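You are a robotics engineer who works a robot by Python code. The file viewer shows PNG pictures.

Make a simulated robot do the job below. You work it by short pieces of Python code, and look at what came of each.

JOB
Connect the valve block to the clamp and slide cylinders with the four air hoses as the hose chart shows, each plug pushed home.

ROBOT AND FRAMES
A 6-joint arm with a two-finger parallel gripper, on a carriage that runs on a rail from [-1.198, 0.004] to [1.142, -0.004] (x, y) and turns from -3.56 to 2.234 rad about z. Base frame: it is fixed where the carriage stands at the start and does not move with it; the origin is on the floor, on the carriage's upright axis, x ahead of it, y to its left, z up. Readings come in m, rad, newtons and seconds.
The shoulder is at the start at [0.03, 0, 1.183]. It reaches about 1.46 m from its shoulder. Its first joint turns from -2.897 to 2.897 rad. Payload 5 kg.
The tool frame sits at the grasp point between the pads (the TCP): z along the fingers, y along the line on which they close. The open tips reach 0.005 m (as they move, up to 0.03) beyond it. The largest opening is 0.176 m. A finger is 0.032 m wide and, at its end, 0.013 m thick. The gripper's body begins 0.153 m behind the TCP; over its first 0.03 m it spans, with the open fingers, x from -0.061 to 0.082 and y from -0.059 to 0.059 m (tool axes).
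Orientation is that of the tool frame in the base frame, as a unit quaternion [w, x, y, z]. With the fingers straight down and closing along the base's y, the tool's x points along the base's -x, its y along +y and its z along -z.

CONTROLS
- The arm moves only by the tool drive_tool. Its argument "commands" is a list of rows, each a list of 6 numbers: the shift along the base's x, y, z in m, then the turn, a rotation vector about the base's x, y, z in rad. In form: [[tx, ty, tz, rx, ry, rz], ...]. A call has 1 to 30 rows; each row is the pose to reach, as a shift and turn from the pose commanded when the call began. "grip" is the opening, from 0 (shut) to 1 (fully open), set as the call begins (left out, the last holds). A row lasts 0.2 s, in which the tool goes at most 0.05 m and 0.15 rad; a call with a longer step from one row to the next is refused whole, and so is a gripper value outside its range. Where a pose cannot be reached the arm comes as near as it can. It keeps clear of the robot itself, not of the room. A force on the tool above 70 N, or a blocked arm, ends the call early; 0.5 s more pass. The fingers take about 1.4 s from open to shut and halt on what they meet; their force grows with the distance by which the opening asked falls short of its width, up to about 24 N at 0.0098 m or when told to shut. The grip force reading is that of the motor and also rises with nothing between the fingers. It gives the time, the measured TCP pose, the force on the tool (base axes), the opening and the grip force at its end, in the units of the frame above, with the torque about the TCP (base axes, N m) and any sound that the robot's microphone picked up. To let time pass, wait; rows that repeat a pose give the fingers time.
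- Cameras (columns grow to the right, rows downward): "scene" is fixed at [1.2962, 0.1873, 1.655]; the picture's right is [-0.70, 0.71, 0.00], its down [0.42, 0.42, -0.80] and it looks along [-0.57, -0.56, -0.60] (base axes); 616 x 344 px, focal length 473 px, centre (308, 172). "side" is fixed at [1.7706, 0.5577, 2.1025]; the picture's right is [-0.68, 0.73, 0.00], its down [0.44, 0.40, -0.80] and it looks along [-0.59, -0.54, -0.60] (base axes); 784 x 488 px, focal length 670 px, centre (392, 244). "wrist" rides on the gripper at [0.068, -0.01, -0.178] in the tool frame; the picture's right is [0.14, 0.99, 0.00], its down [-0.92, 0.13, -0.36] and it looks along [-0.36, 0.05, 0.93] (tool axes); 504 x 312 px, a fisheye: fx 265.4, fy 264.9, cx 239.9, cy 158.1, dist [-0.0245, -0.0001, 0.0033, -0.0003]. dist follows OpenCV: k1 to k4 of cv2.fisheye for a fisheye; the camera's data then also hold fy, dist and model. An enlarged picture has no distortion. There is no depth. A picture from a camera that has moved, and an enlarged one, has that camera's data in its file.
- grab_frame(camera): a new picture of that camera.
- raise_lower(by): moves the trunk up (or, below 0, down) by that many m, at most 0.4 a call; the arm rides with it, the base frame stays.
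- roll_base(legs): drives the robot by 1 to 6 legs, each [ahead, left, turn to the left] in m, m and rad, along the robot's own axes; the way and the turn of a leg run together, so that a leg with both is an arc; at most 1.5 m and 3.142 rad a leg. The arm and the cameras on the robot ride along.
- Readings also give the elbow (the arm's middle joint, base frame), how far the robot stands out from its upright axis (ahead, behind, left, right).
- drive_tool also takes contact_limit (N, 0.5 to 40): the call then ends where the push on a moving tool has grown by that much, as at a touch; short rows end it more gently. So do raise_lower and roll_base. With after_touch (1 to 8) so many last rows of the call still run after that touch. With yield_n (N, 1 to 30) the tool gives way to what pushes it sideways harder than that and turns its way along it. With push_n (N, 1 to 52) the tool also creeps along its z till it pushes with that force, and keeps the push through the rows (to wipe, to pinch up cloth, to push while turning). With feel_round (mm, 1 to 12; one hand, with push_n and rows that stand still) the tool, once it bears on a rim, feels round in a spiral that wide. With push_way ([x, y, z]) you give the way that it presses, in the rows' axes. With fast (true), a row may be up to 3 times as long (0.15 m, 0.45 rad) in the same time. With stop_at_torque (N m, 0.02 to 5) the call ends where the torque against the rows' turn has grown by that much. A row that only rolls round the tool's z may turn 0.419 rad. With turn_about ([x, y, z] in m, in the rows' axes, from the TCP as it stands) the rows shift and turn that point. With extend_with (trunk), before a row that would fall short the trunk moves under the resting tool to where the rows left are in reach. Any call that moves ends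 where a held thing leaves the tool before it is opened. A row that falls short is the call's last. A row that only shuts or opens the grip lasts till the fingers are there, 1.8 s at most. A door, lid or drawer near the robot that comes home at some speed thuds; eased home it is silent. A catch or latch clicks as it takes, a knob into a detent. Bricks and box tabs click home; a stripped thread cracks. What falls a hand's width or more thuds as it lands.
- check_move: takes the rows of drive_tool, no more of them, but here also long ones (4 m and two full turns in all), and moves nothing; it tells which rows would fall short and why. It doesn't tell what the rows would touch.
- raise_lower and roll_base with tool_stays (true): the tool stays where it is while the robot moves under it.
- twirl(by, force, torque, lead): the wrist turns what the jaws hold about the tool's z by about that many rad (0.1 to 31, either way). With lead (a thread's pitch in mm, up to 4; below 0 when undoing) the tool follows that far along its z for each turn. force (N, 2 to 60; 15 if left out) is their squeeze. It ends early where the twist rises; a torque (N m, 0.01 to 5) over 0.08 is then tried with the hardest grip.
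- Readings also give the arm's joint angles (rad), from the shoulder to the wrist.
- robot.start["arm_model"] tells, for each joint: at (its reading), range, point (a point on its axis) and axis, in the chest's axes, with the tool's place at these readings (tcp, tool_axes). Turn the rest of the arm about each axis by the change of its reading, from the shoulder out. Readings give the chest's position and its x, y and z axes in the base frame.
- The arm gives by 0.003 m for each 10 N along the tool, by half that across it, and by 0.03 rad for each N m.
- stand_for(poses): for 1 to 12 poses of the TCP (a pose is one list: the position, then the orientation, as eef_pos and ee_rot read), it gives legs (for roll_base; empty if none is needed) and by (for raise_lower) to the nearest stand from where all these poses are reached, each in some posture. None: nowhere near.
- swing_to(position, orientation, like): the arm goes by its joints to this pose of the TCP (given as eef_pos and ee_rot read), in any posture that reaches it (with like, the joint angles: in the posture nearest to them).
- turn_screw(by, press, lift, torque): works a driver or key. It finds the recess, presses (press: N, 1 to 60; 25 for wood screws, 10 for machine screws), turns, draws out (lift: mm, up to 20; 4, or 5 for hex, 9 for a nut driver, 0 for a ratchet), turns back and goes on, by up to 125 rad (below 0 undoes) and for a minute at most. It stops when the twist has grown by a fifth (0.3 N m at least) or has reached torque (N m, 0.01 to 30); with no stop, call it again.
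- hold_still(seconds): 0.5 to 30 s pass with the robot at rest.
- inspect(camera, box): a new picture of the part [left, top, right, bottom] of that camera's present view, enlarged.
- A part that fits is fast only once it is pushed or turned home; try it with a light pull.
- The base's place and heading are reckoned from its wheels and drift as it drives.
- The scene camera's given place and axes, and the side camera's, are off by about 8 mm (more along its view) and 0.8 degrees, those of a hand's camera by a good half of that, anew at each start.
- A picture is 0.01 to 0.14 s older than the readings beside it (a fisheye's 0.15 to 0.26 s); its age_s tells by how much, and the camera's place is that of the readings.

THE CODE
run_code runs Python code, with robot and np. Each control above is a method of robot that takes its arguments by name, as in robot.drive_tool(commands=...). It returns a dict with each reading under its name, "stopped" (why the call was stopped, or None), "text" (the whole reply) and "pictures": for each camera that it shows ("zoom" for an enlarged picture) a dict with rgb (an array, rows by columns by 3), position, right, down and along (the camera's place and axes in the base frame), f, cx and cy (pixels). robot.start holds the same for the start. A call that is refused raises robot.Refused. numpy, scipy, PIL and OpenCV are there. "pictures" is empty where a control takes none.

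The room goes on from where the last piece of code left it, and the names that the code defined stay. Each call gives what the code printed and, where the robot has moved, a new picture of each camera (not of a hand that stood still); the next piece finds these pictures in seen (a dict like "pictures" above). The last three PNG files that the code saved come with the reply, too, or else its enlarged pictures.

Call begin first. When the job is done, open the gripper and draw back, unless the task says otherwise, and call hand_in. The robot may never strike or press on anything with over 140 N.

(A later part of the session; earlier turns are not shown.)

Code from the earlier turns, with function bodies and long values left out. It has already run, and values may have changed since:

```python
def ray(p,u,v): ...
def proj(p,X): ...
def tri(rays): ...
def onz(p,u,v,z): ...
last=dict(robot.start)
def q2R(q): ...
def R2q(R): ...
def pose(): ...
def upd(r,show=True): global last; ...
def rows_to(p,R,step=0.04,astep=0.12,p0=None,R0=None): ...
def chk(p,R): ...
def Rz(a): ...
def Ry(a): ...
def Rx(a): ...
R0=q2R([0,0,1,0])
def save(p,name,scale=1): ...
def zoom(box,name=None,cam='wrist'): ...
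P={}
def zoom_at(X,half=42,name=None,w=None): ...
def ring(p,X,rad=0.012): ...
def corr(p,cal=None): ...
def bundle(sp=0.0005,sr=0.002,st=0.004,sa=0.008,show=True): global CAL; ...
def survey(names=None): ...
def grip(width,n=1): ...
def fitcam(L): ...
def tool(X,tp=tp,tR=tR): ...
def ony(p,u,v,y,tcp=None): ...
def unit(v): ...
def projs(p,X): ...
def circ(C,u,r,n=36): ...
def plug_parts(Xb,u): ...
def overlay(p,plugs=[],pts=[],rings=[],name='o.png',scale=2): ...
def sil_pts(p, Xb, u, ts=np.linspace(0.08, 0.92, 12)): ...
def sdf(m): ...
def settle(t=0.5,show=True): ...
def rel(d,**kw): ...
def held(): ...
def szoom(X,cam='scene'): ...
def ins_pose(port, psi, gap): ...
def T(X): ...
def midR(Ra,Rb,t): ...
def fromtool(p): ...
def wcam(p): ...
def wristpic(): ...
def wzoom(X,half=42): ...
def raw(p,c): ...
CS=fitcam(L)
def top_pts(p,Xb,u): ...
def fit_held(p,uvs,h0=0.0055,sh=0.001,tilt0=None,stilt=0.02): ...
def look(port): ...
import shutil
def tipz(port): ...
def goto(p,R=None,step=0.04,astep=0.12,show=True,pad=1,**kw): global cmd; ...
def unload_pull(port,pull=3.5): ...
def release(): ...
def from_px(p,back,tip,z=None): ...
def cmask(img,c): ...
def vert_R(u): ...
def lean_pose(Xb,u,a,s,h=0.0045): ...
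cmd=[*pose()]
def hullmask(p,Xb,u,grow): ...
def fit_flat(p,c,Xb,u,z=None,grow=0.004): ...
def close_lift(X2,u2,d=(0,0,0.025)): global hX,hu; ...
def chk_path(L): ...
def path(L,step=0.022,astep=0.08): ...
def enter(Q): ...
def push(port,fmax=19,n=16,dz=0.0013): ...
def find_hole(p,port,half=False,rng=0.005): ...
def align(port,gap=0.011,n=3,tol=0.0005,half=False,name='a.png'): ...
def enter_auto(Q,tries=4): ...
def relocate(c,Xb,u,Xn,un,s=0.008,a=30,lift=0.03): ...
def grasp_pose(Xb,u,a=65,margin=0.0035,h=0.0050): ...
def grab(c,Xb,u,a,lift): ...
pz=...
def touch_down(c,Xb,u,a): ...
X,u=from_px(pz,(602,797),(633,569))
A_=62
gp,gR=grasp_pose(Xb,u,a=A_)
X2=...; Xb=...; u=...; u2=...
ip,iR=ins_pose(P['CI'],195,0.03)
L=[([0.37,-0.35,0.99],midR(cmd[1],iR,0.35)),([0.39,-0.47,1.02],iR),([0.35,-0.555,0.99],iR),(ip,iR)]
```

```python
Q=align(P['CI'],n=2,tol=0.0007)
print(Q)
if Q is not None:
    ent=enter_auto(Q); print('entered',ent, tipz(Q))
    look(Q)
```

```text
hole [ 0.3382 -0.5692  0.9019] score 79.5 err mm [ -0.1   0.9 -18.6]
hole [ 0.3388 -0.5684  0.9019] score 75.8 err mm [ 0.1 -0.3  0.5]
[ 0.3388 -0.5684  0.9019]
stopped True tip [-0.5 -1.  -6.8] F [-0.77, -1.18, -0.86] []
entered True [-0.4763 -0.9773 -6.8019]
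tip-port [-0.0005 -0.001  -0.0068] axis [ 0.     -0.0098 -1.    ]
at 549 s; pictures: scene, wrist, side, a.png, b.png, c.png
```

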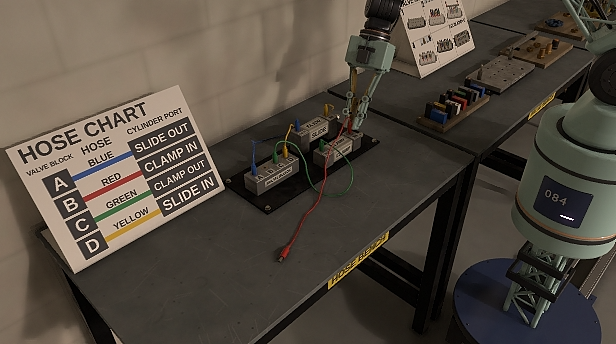

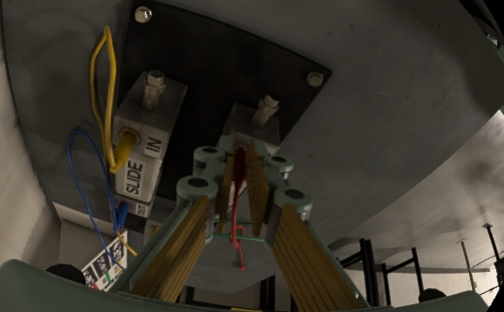

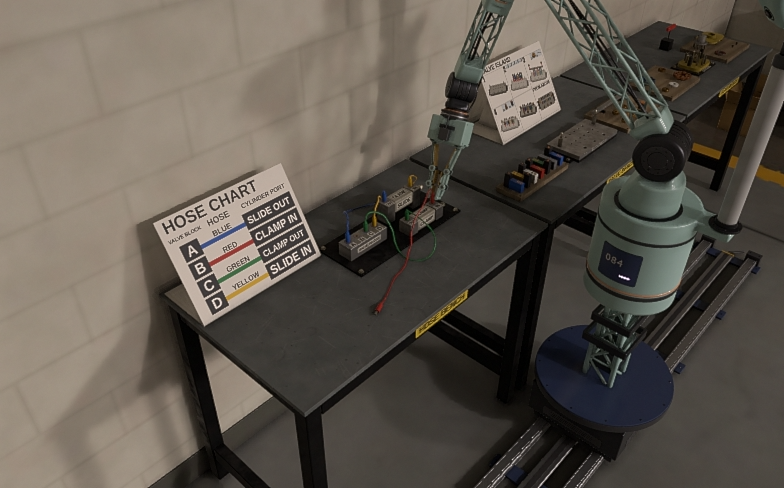

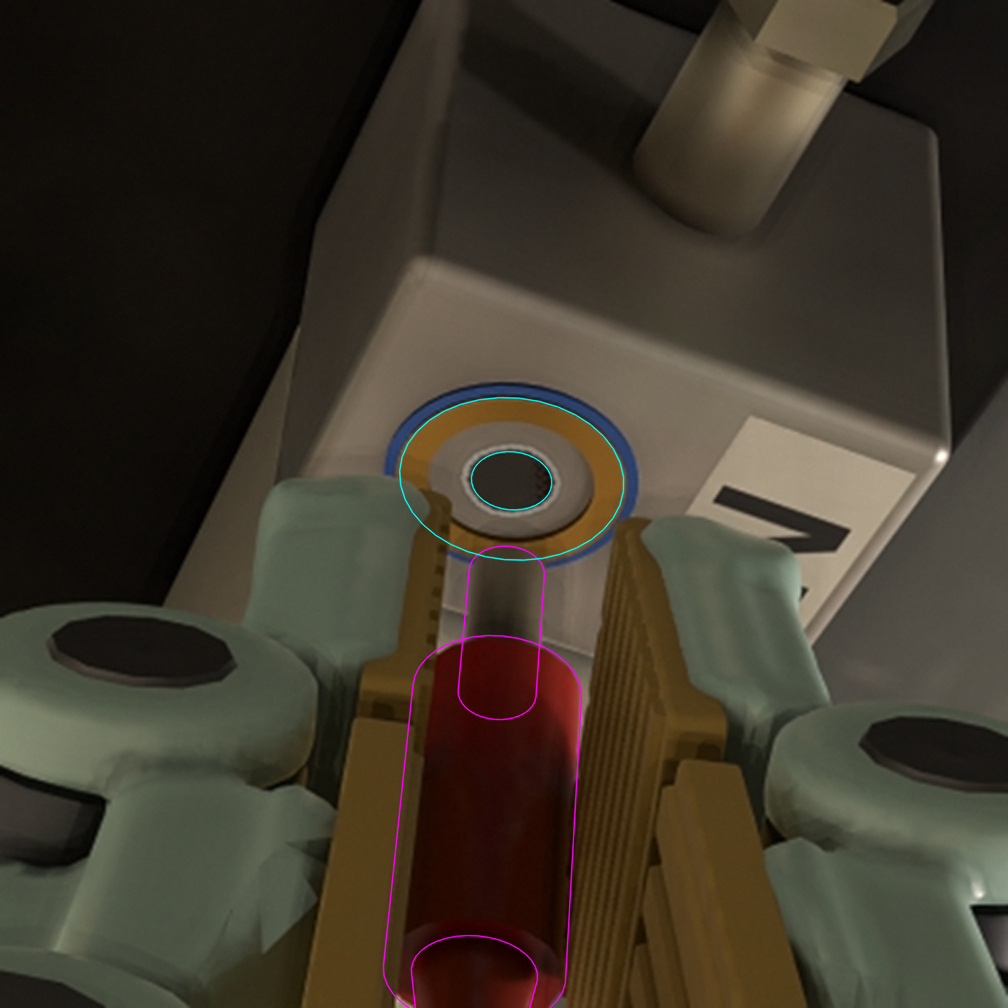

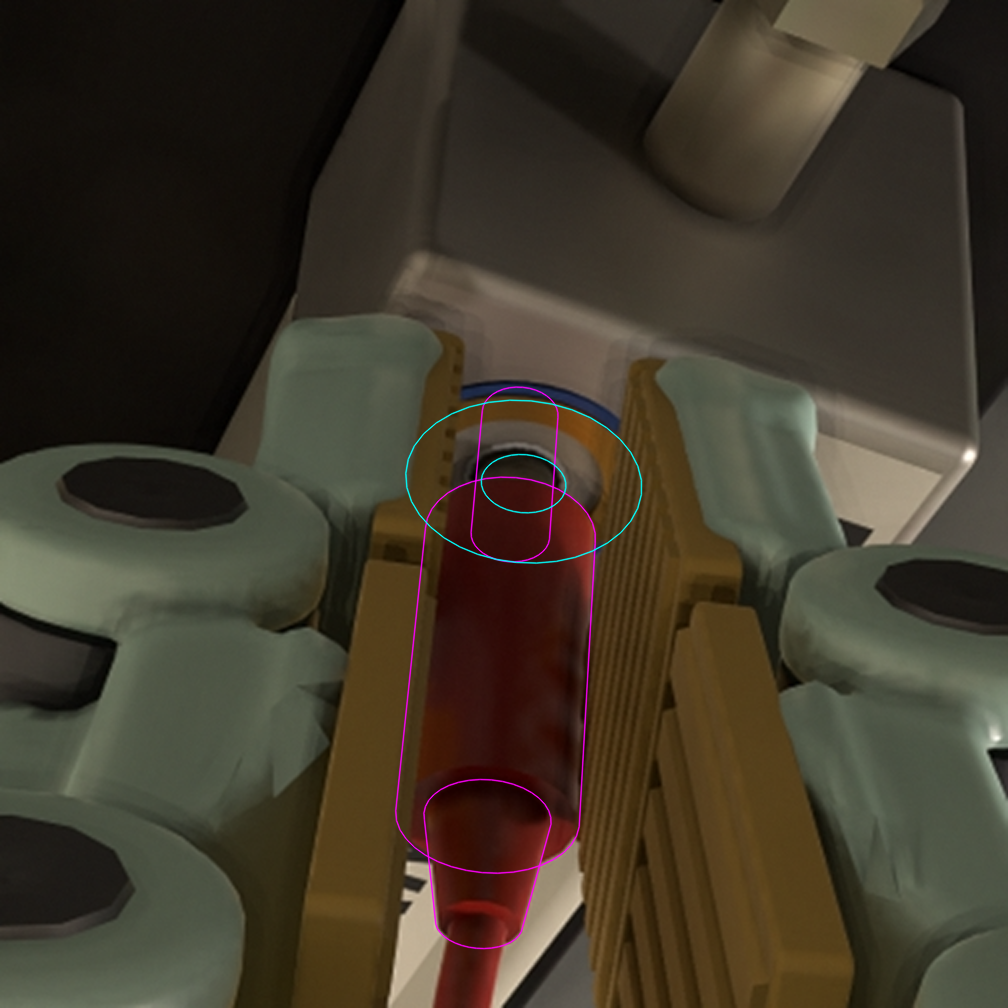

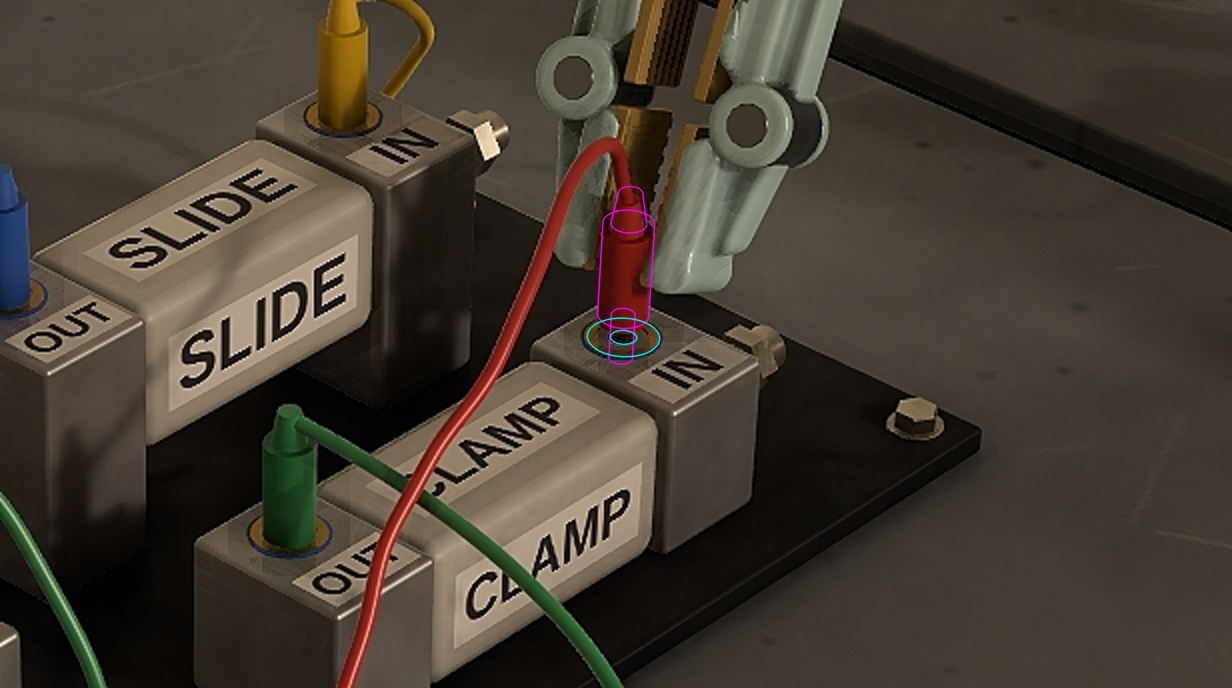

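```python
ok=push(Q,n=20); print('snap',ok)
if ok:
    unload_pull(Q,pull=3)
look(Q);
```

```text
0 tip [-0.2 -1.1 -6.8] F [-0.63 -0.58  2.15] M [-0.14, -0.1, -0.08] w 0.0127 []
1 tip [-0.2 -0.7 -6.9] F [-0.98 -1.45  5.79] M [-0.02, -0.09, -0.02] w 0.0127 []
2 tip [ 0.  -1.2 -7.9] F [-0.78  1.11  7.63] M [-0.07, -0.11, -0.06] w 0.0127 []
3 tip [-0.2 -0.8 -8.3] F [-0.51 -1.1   9.91] M [-0.09, -0.22, -0.05] w 0.0127 []
4 tip [  1.1  -0.8 -10.3] F [-0.28  1.38 12.13] M [0.18, -0.18, 0.06] w 0.0127 []
5 tip [ -0.   -0.1 -11.3] F [-0.53 -0.95 10.98] M [0.02, -0.22, -0.01] w 0.0127 []
6 tip [  0.   -0.3 -12.1] F [-1.06  0.99  9.87] M [-0.16, -0.25, -0.09] w 0.0127 ['heard: snap']
7 tip [  0.7  -0.  -13.5] F [-0.84  1.25 10.31] M [0.06, -0.2, -0.01] w 0.0127 []
8 tip [  0.3   0.1 -13.8] F [-0.48 -1.47 14.66] M [0.07, -0.25, -0.07] w 0.0127 []
9 tip [  0.6  -0.2 -13.7] F [-1.85 -0.13 17.82] M [0.03, -0.44, 0.02] w 0.0127 []
10 tip [  0.   -0.4 -13.6] F [-1.72  0.51 20.76] M [0.15, -0.37, 0.03] w 0.0127 []
snap True
up [ -0.1  -0.5 -13.7] [-0.66, -1.51, 12.19] []
up [ -0.3  -0.6 -13.6] [-3.23, -0.79, 3.33] []
up [ -0.2  -0.6 -13.7] [-4.15, -1.07, 0.02] []
up [ -0.2  -0.4 -13.6] [-3.0, -2.67, -3.78] []
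rest [ -0.2  -0.5 -13.5] [-0.92, -1.24, -0.42]
tip-port [-0.0002 -0.0005 -0.0135] axis [ 0.0043 -0.0127 -0.9999]
at 562 s; pictures: scene, wrist, side, b.png, c.png
```

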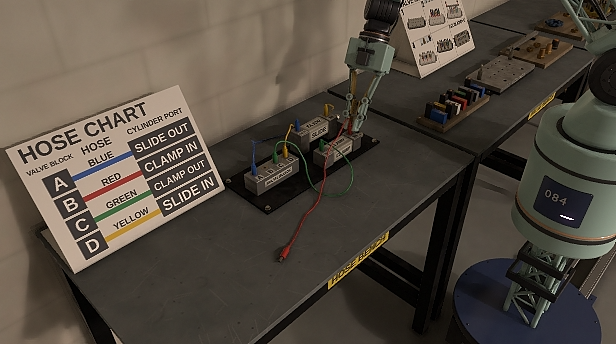

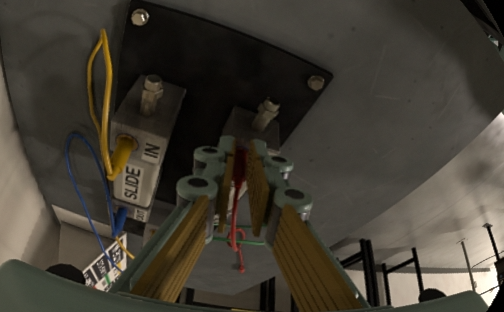

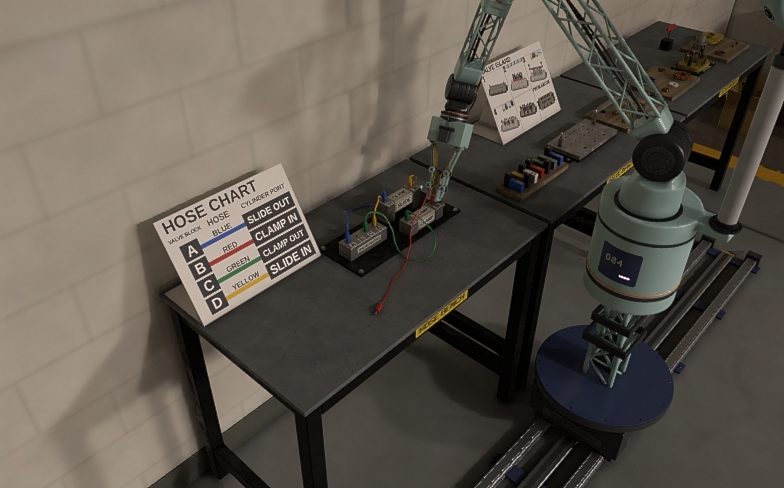

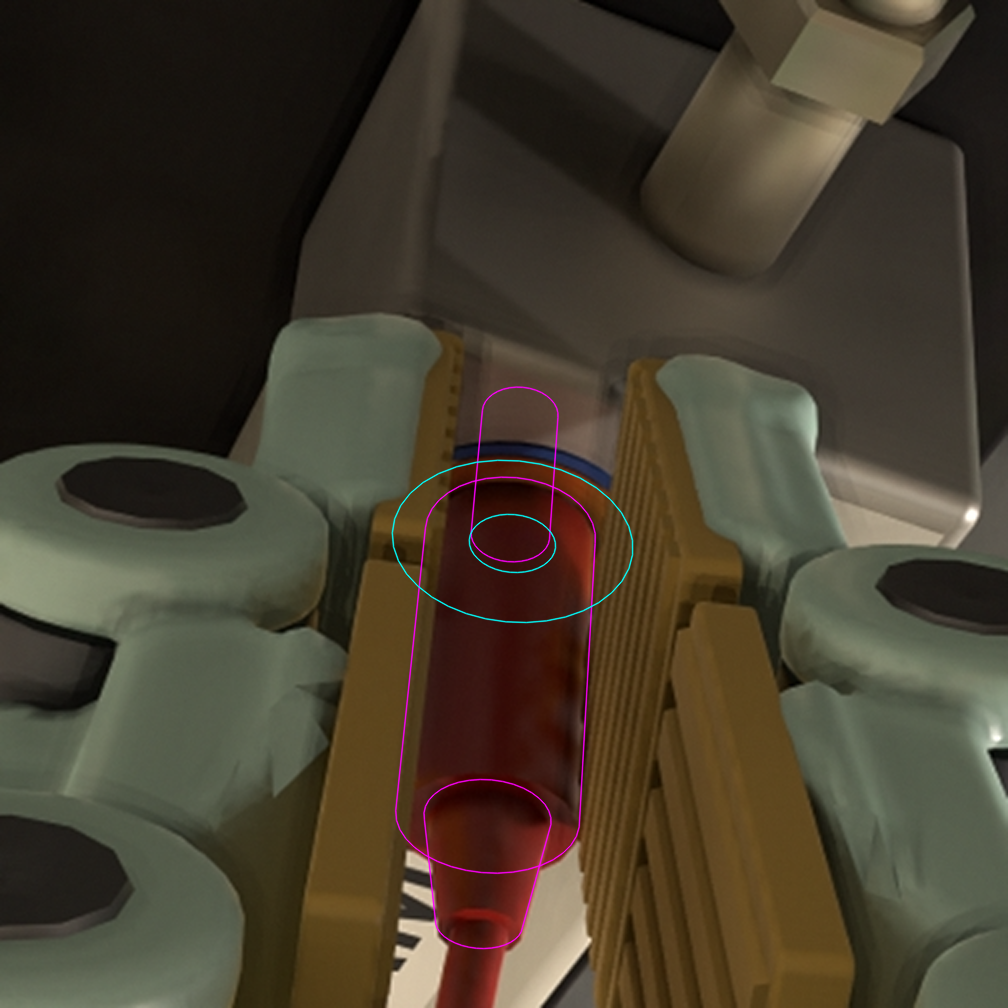

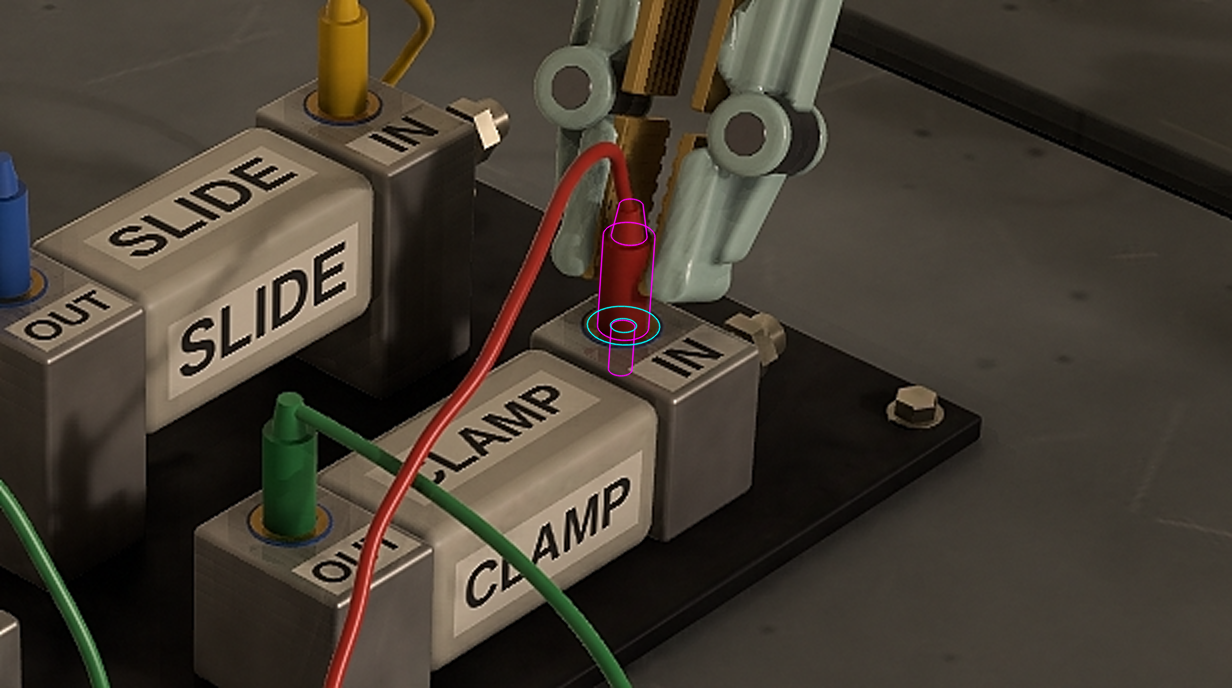

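```python
release()
rel([0,0,0.07],step=0.02); settle(0.5,False)
ps=corr(zoom([215,100,400,290],None,'scene'),CS); save(ps,'s.png',2)
print(ps['rgb'].shape, pose())
```

```text
t 562.8 pos [0.3183, -0.5727, 0.9348] q [0.241, -0.128, 0.961, 0.031] F [0.5, 1.3, 4.2] M [0.05, -0.04, 0.02] w 0.0216 gf 0.1 stop None {}
t 564.0 pos [0.3134, -0.575, 0.9438] q [0.24, -0.128, 0.962, 0.031] F [0.1, 1.0, 0.1] M [-0.01, 0.02, -0.04] w 0.0216 gf 0.2 stop None {}
t 565.6 pos [0.2819, -0.5827, 1.0058] q [0.24, -0.128, 0.962, 0.031] F [0.1, -0.1, -0.8] M [0.02, -0.01, 0.01] w 0.0295 gf 0.0 stop None {}
t 567.4 pos [0.2837, -0.5816, 1.0775] q [0.24, -0.127, 0.962, 0.03] F [0.2, 0.4, -0.2] M [-0.04, 0.01, 0.01] w 0.0295 gf 0.0 stop None {}
(344, 616, 3) (array([ 0.2835, -0.5818,  1.0774]), array([[-0.8521, -0.2611,  0.4536],
       [-0.2313,  0.9653,  0.121 ],
       [-0.4695, -0.0018, -0.8829]]))
at 568 s; pictures: scene, wrist, side, s.png
```

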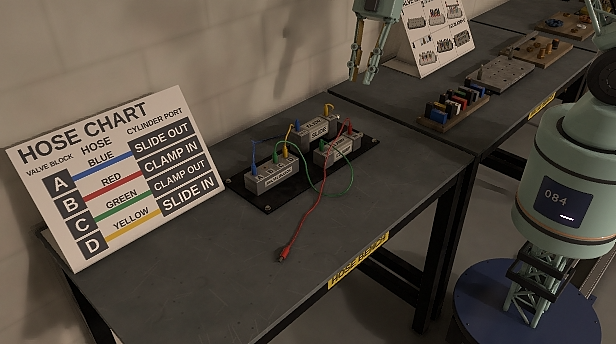

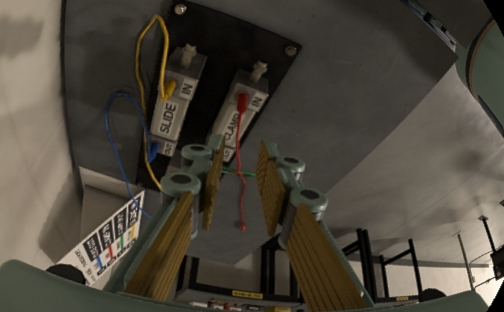

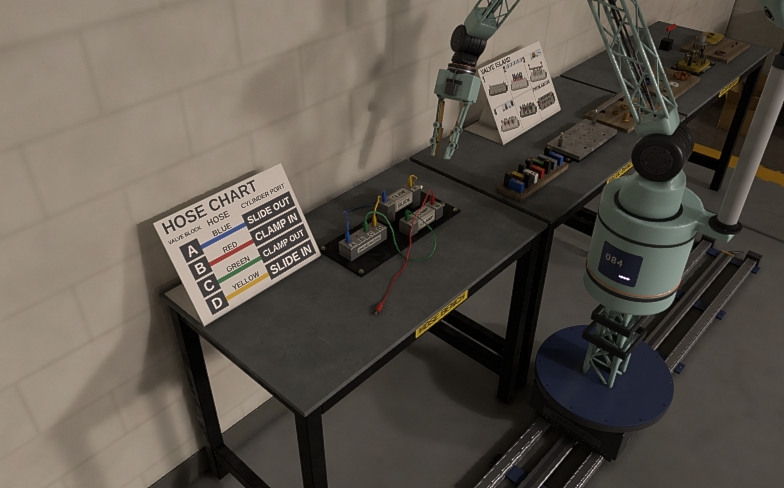

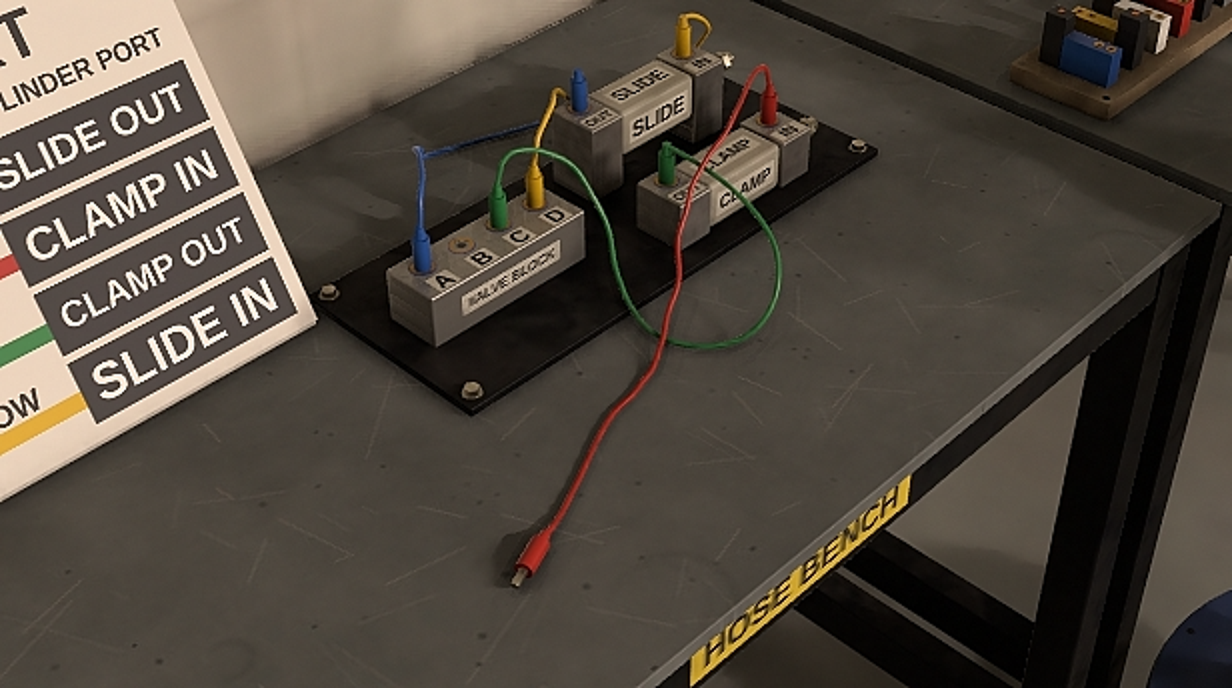

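```python
Xb,u=from_px(ps,(540,538),(516,585)); print(Xb,u,np.degrees(np.arctan2(u[1],u[0])))
print(last['joints'] if 'joints' in last else last.keys())
L=[([0.36,-0.42,1.12],Ry(10)@R0),([0.58,-0.42,1.12],Rz(-90)@R0)]
chk_path(L)
```

```text
[ 0.7687 -0.393   0.8555] [0.8999 0.4361 0.    ] 25.858077736763136
dict_keys(['stopped', 'text', 'time_s', 'eef_pos', 'ee_rot', 'ft_force', 'mean force', 'moment', 'width', 'grasp_force', 'joint angles', 'elbow', 'trunk travel left (down, up)', 'robot x, y, heading', 'stands out', 'chest position', 'chest axes', 'pictures'])
11 every row is in reach
at 568 s; pictures: scene, wrist, side
```

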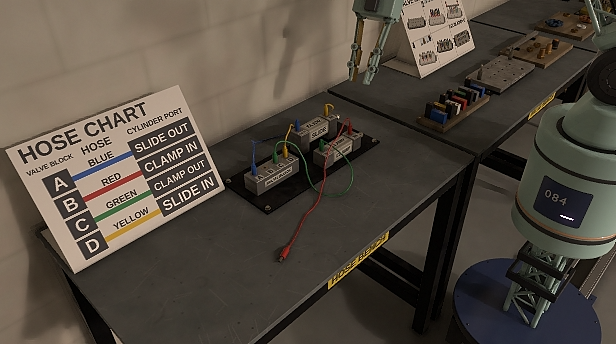

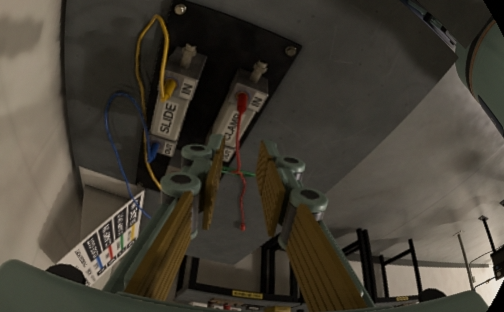

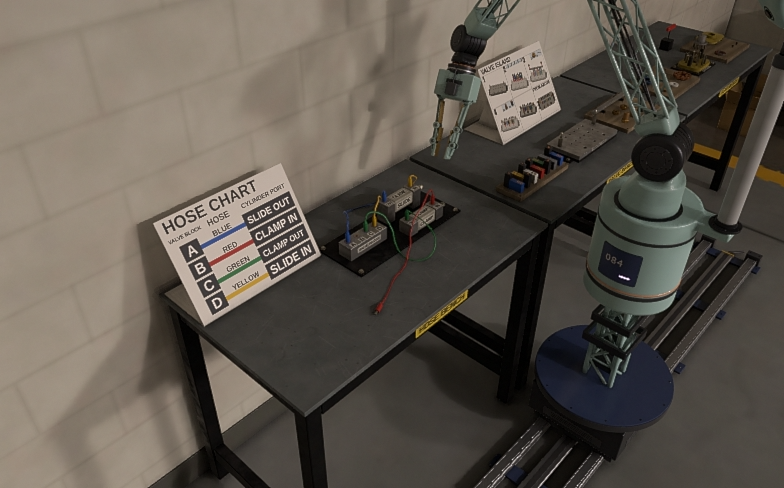

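```python
print(path(L,step=0.03,astep=0.1))
w1=robot.grab_frame(camera='wrist')['pictures']['wrist']
gp,gR=grasp_pose(Xb,u,a=62); print(gp,gR)
L2=[([0.72,-0.40,1.10],Rz(26)@Ry(-25)@Rz(-180)@R0),(gp+[0,0,0.13],gR)]
chk_path(L2); print(last['joint angles'])
pw=wzoom(np.array([0.57,-0.55,0.93]),110); save(pw,'a.png',2)
```

```text
t 570.0 pos [0.3618, -0.4204, 1.121] q [-0.088, 0.002, 0.996, -0.001] F [0.4, -0.4, -0.1] M [0.11, -0.05, 0.02] w 0.0295 gf 0.1 stop None {}
t 573.7 pos [0.5811, -0.4185, 1.1204] q [0.002, 0.709, 0.705, -0.001] F [0.4, 0.7, -0.3] M [-0.07, -0.04, 0.02] w 0.0295 gf 0.0 stop None {}
t 574.2 pos [0.581, -0.4186, 1.1204] q [0.003, 0.709, 0.705, 0.0] F [-0.5, -0.5, -0.8] M [-0.02, 0.01, -0.05] w 0.0295 gf 0.1 stop None {}
True
[ 0.7621 -0.3962  0.877 ] [[ 0.4225  0.4361  0.7945]
 [ 0.2048 -0.8999  0.3851]
 [ 0.8829  0.     -0.4695]]
8 every row is in reach
[0.649, 0.452, 0.0, 1.899, -0.003, 0.784, 0.929]
at 574 s; pictures: scene, wrist, side, a.png
```

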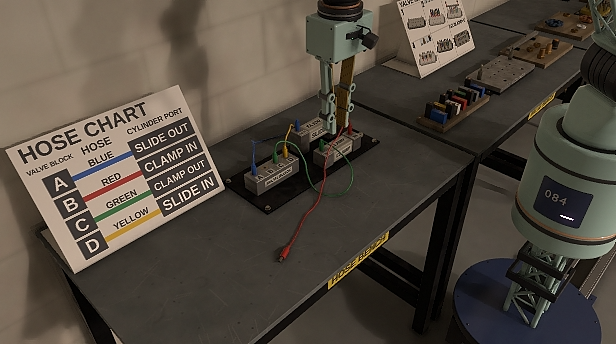

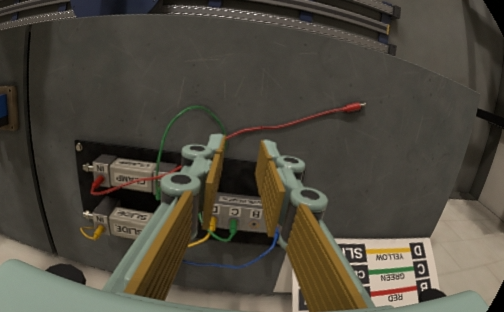

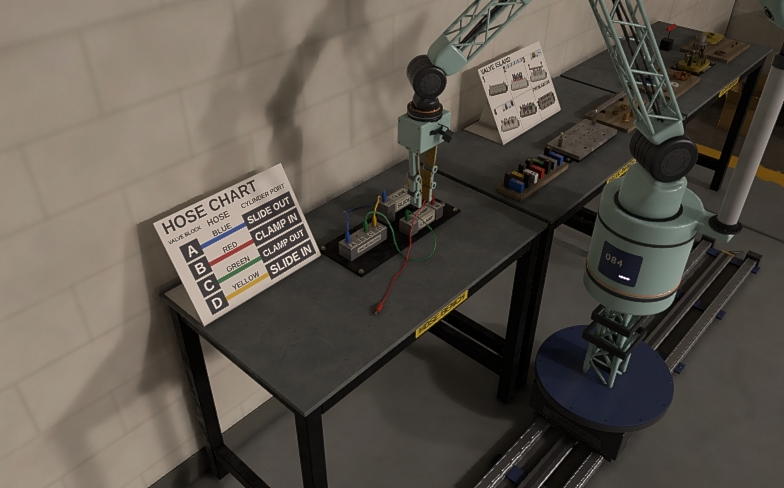

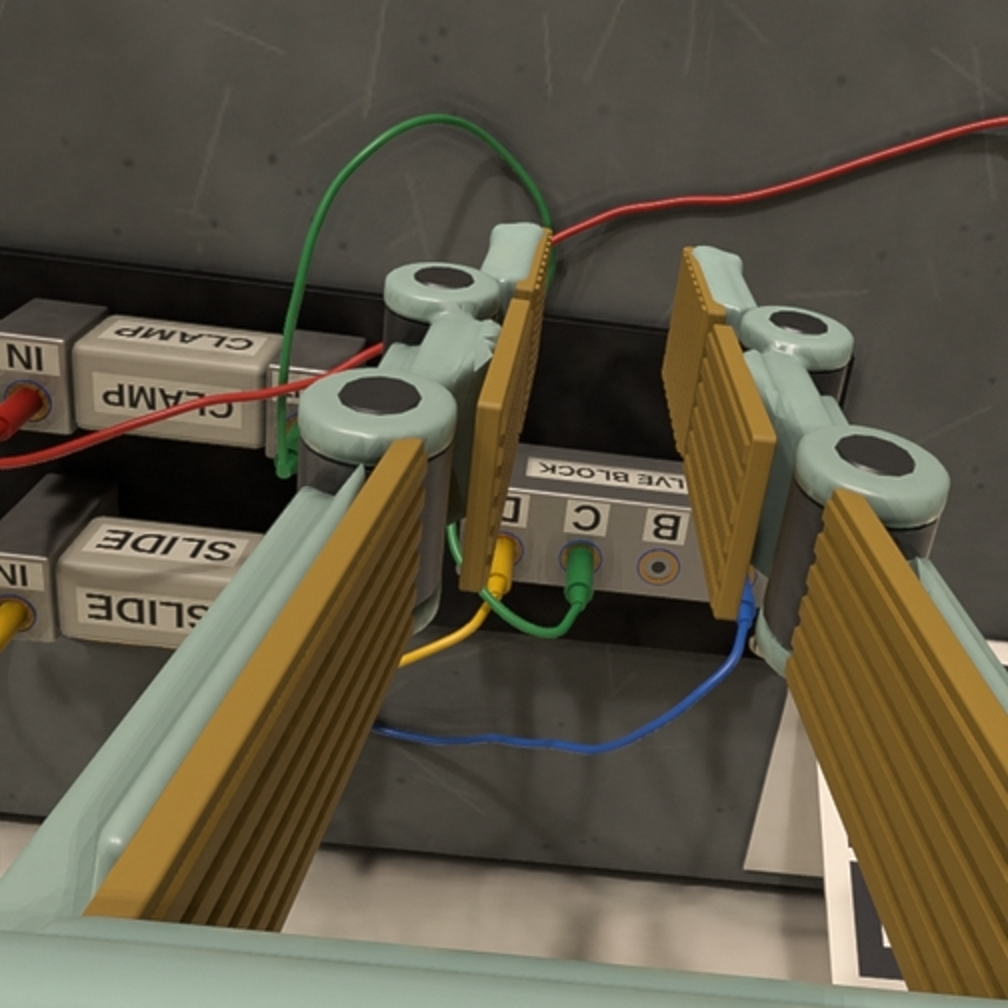

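```python
print(path(L2,step=0.03,astep=0.1))
r=goto(gp+[0,0,0.035],gR,step=0.012,contact_limit=6); settle(0.8,False)
p=wzoom(Xb+0.014*u); Xb,u=fit_flat(p,'r',Xb,u,grow=0.008); overlay(p,[(Xb,u)],name='a.png')
ps=corr(zoom([215,100,400,290],None,'scene'),CS); save(ps,'s.png',2)
```

```text
t 577.3 pos [0.7213, -0.3989, 1.1015] q [-0.047, 0.952, 0.22, 0.208] F [0.4, 0.7, -0.3] M [0.03, 0.07, 0.01] w 0.0295 gf 0.2 stop None {}
t 579.2 pos [0.7627, -0.3955, 1.0063] q [-0.114, 0.837, 0.191, 0.501] F [-0.7, -0.9, -0.2] M [0.02, -0.01, 0.07] w 0.0295 gf 0.0 stop None {}
t 579.7 pos [0.7626, -0.3953, 1.0064] q [-0.114, 0.837, 0.19, 0.501] F [-0.9, 0.1, 0.3] M [0.0, -0.01, 0.02] w 0.0295 gf 0.1 stop None {}
True
t 583.9 pos [0.7636, -0.3955, 0.9099] q [-0.115, 0.836, 0.191, 0.502] F [-0.1, 0.3, -0.6] M [0.03, -0.05, 0.04] w 0.0295 gf 0.1 stop None {}
fit [ 0.7741 -0.3914] 22.8 res mean/rms px -0.7 0.51
at 585 s; pictures: scene, wrist, side, a.png, s.png
```

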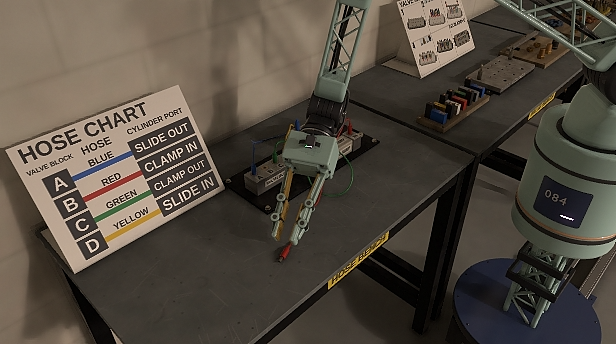

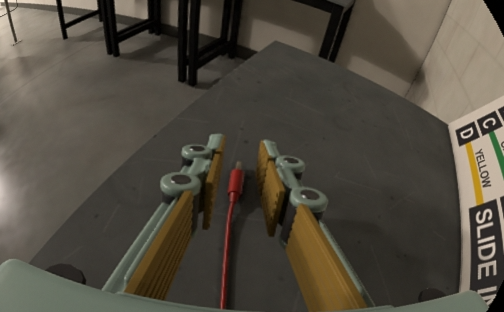

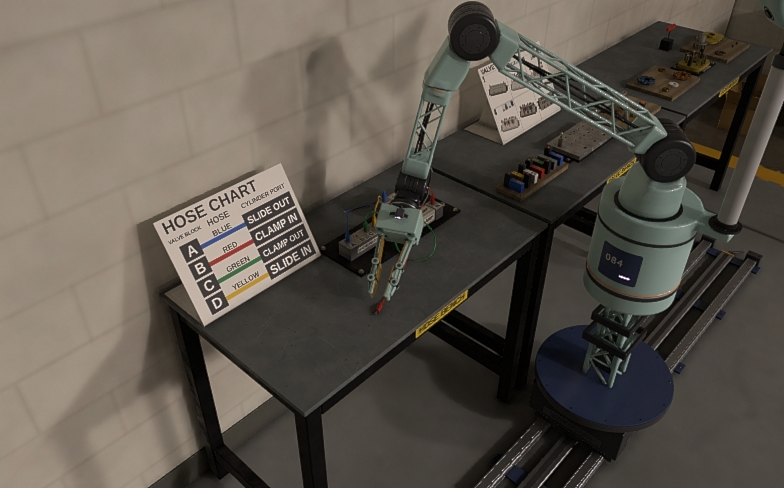

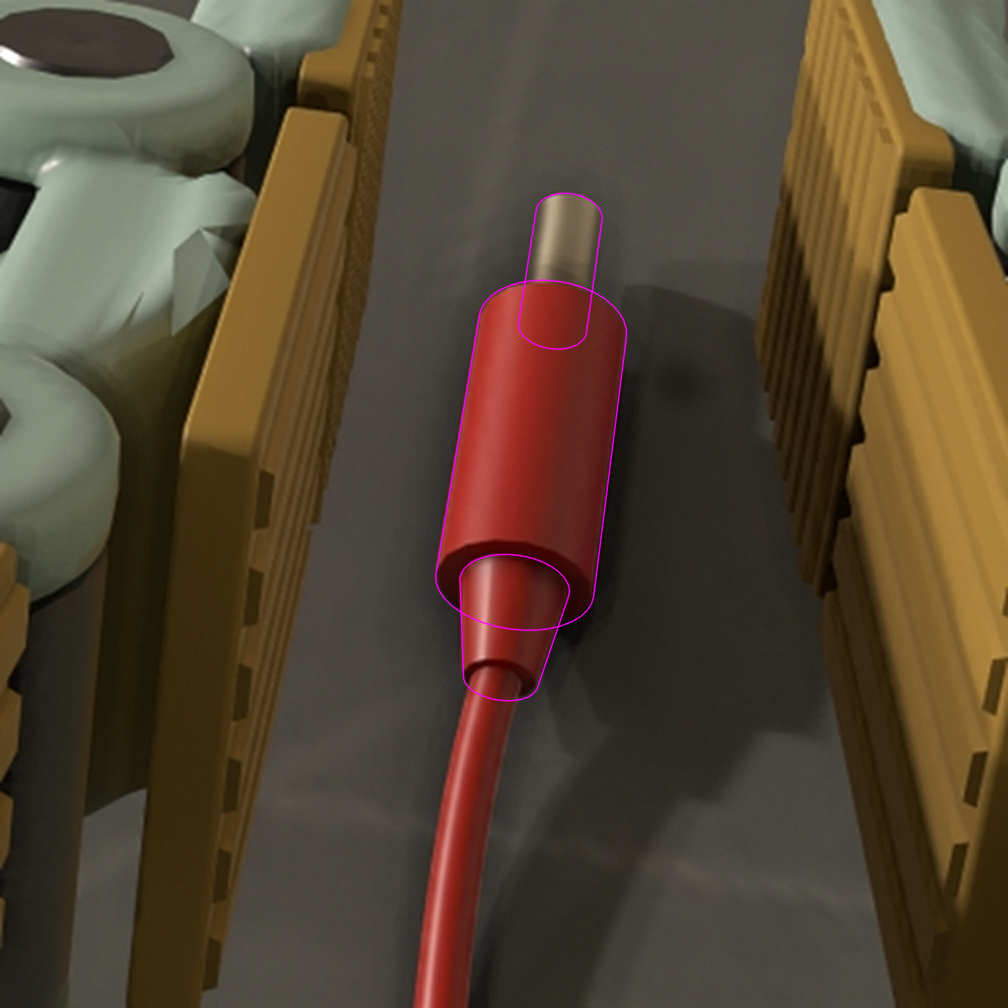

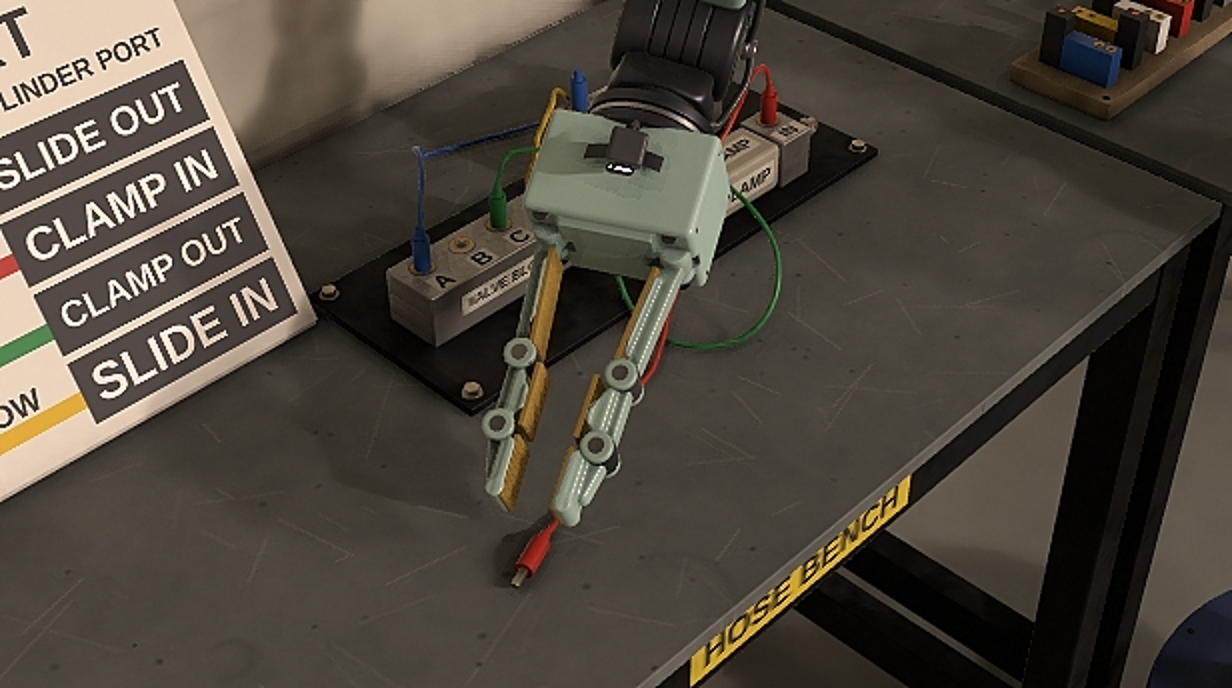

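```python
X2,u2=touch_down('r',Xb,u,62); print(X2,u2)
```

```text
fit [ 0.7754 -0.3912] 22.6 res mean/rms px -0.58 0.51
touch True C1 z 0.8512270426377442 F [0.64, 0.74, 0.58] w 0.0205
[ 0.7732 -0.3907  0.8572] [0.9259 0.3778 0.    ]
at 591 s; pictures: scene, wrist, side, a.png, o.png
```

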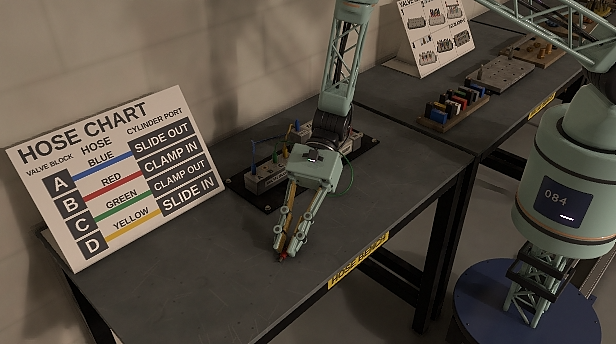

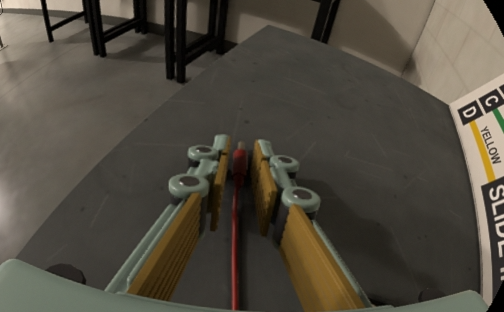

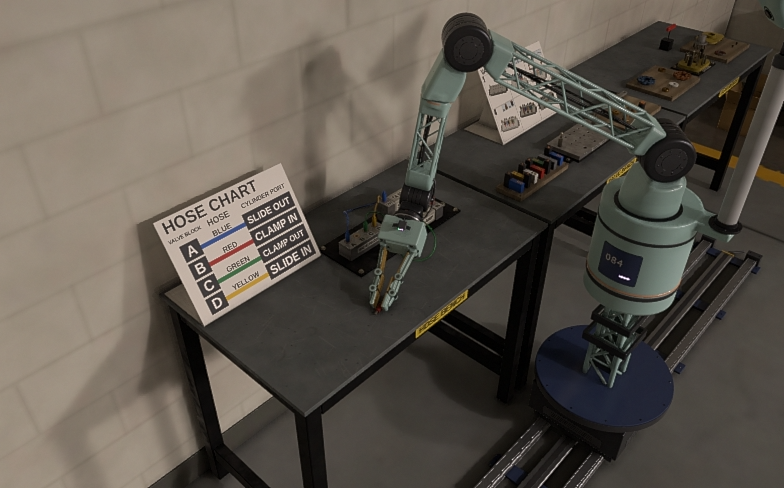

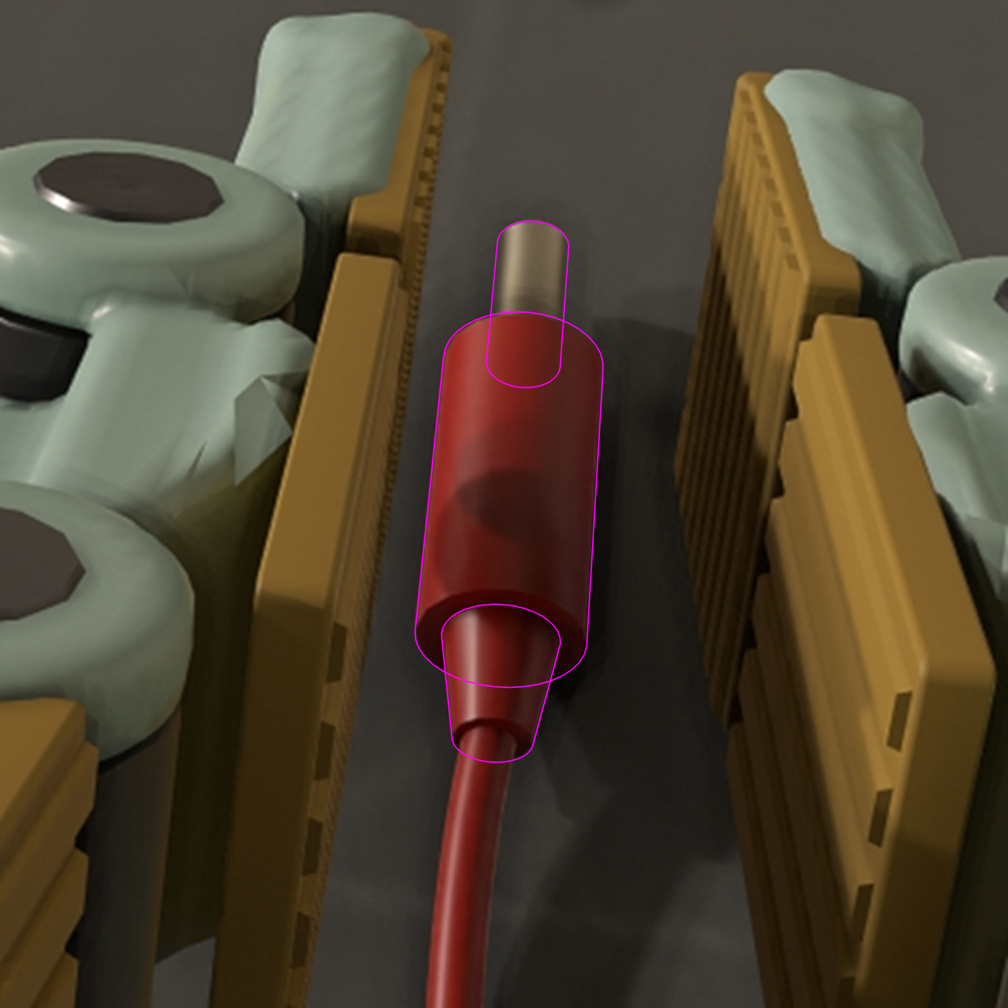

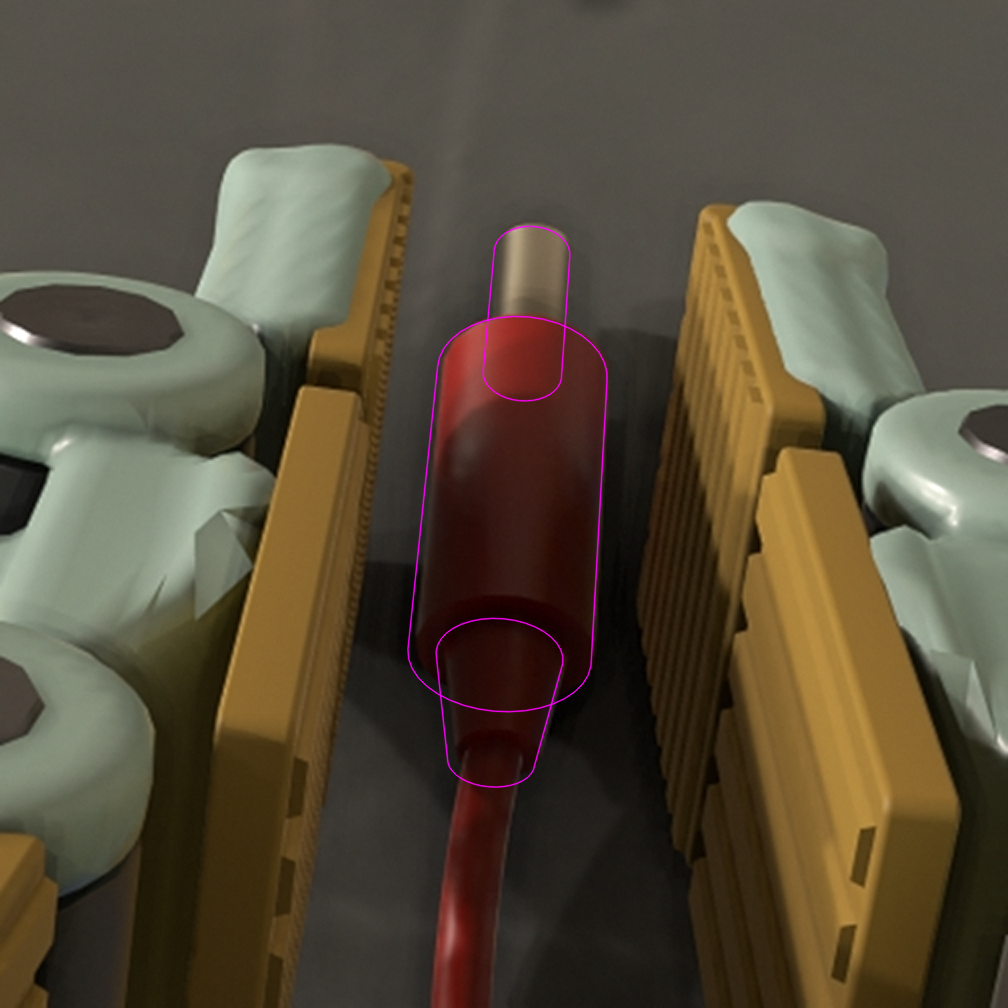

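```python
close_lift(X2,u2,(-0.010,-0.004,0.025));
```

```text
t 591.7 pos [0.7676, -0.393, 0.8777] q [-0.099, 0.842, 0.165, 0.504] F [-0.7, -0.2, 0.4] M [-0.01, -0.05, -0.01] w 0.0129 gf 23.6 stop None {}
t 592.2 pos [0.7676, -0.393, 0.8778] q [-0.099, 0.842, 0.165, 0.504] F [-0.1, -0.5, -0.2] M [0.02, 0.0, 0.05] w 0.0129 gf 23.3 stop None {}
t 593.6 pos [0.7568, -0.3966, 0.903] q [-0.099, 0.843, 0.165, 0.503] F [-0.4, 1.0, 0.6] M [-0.04, -0.01, 0.0] w 0.0129 gf 23.8 stop None {}
t 594.1 pos [0.7568, -0.3967, 0.9028] q [-0.099, 0.842, 0.165, 0.504] F [-0.2, -0.1, 0.3] M [-0.02, 0.01, -0.02] w 0.0129 gf 23.5 stop None {}
at 594 s; pictures: scene, wrist, side, b.png
```

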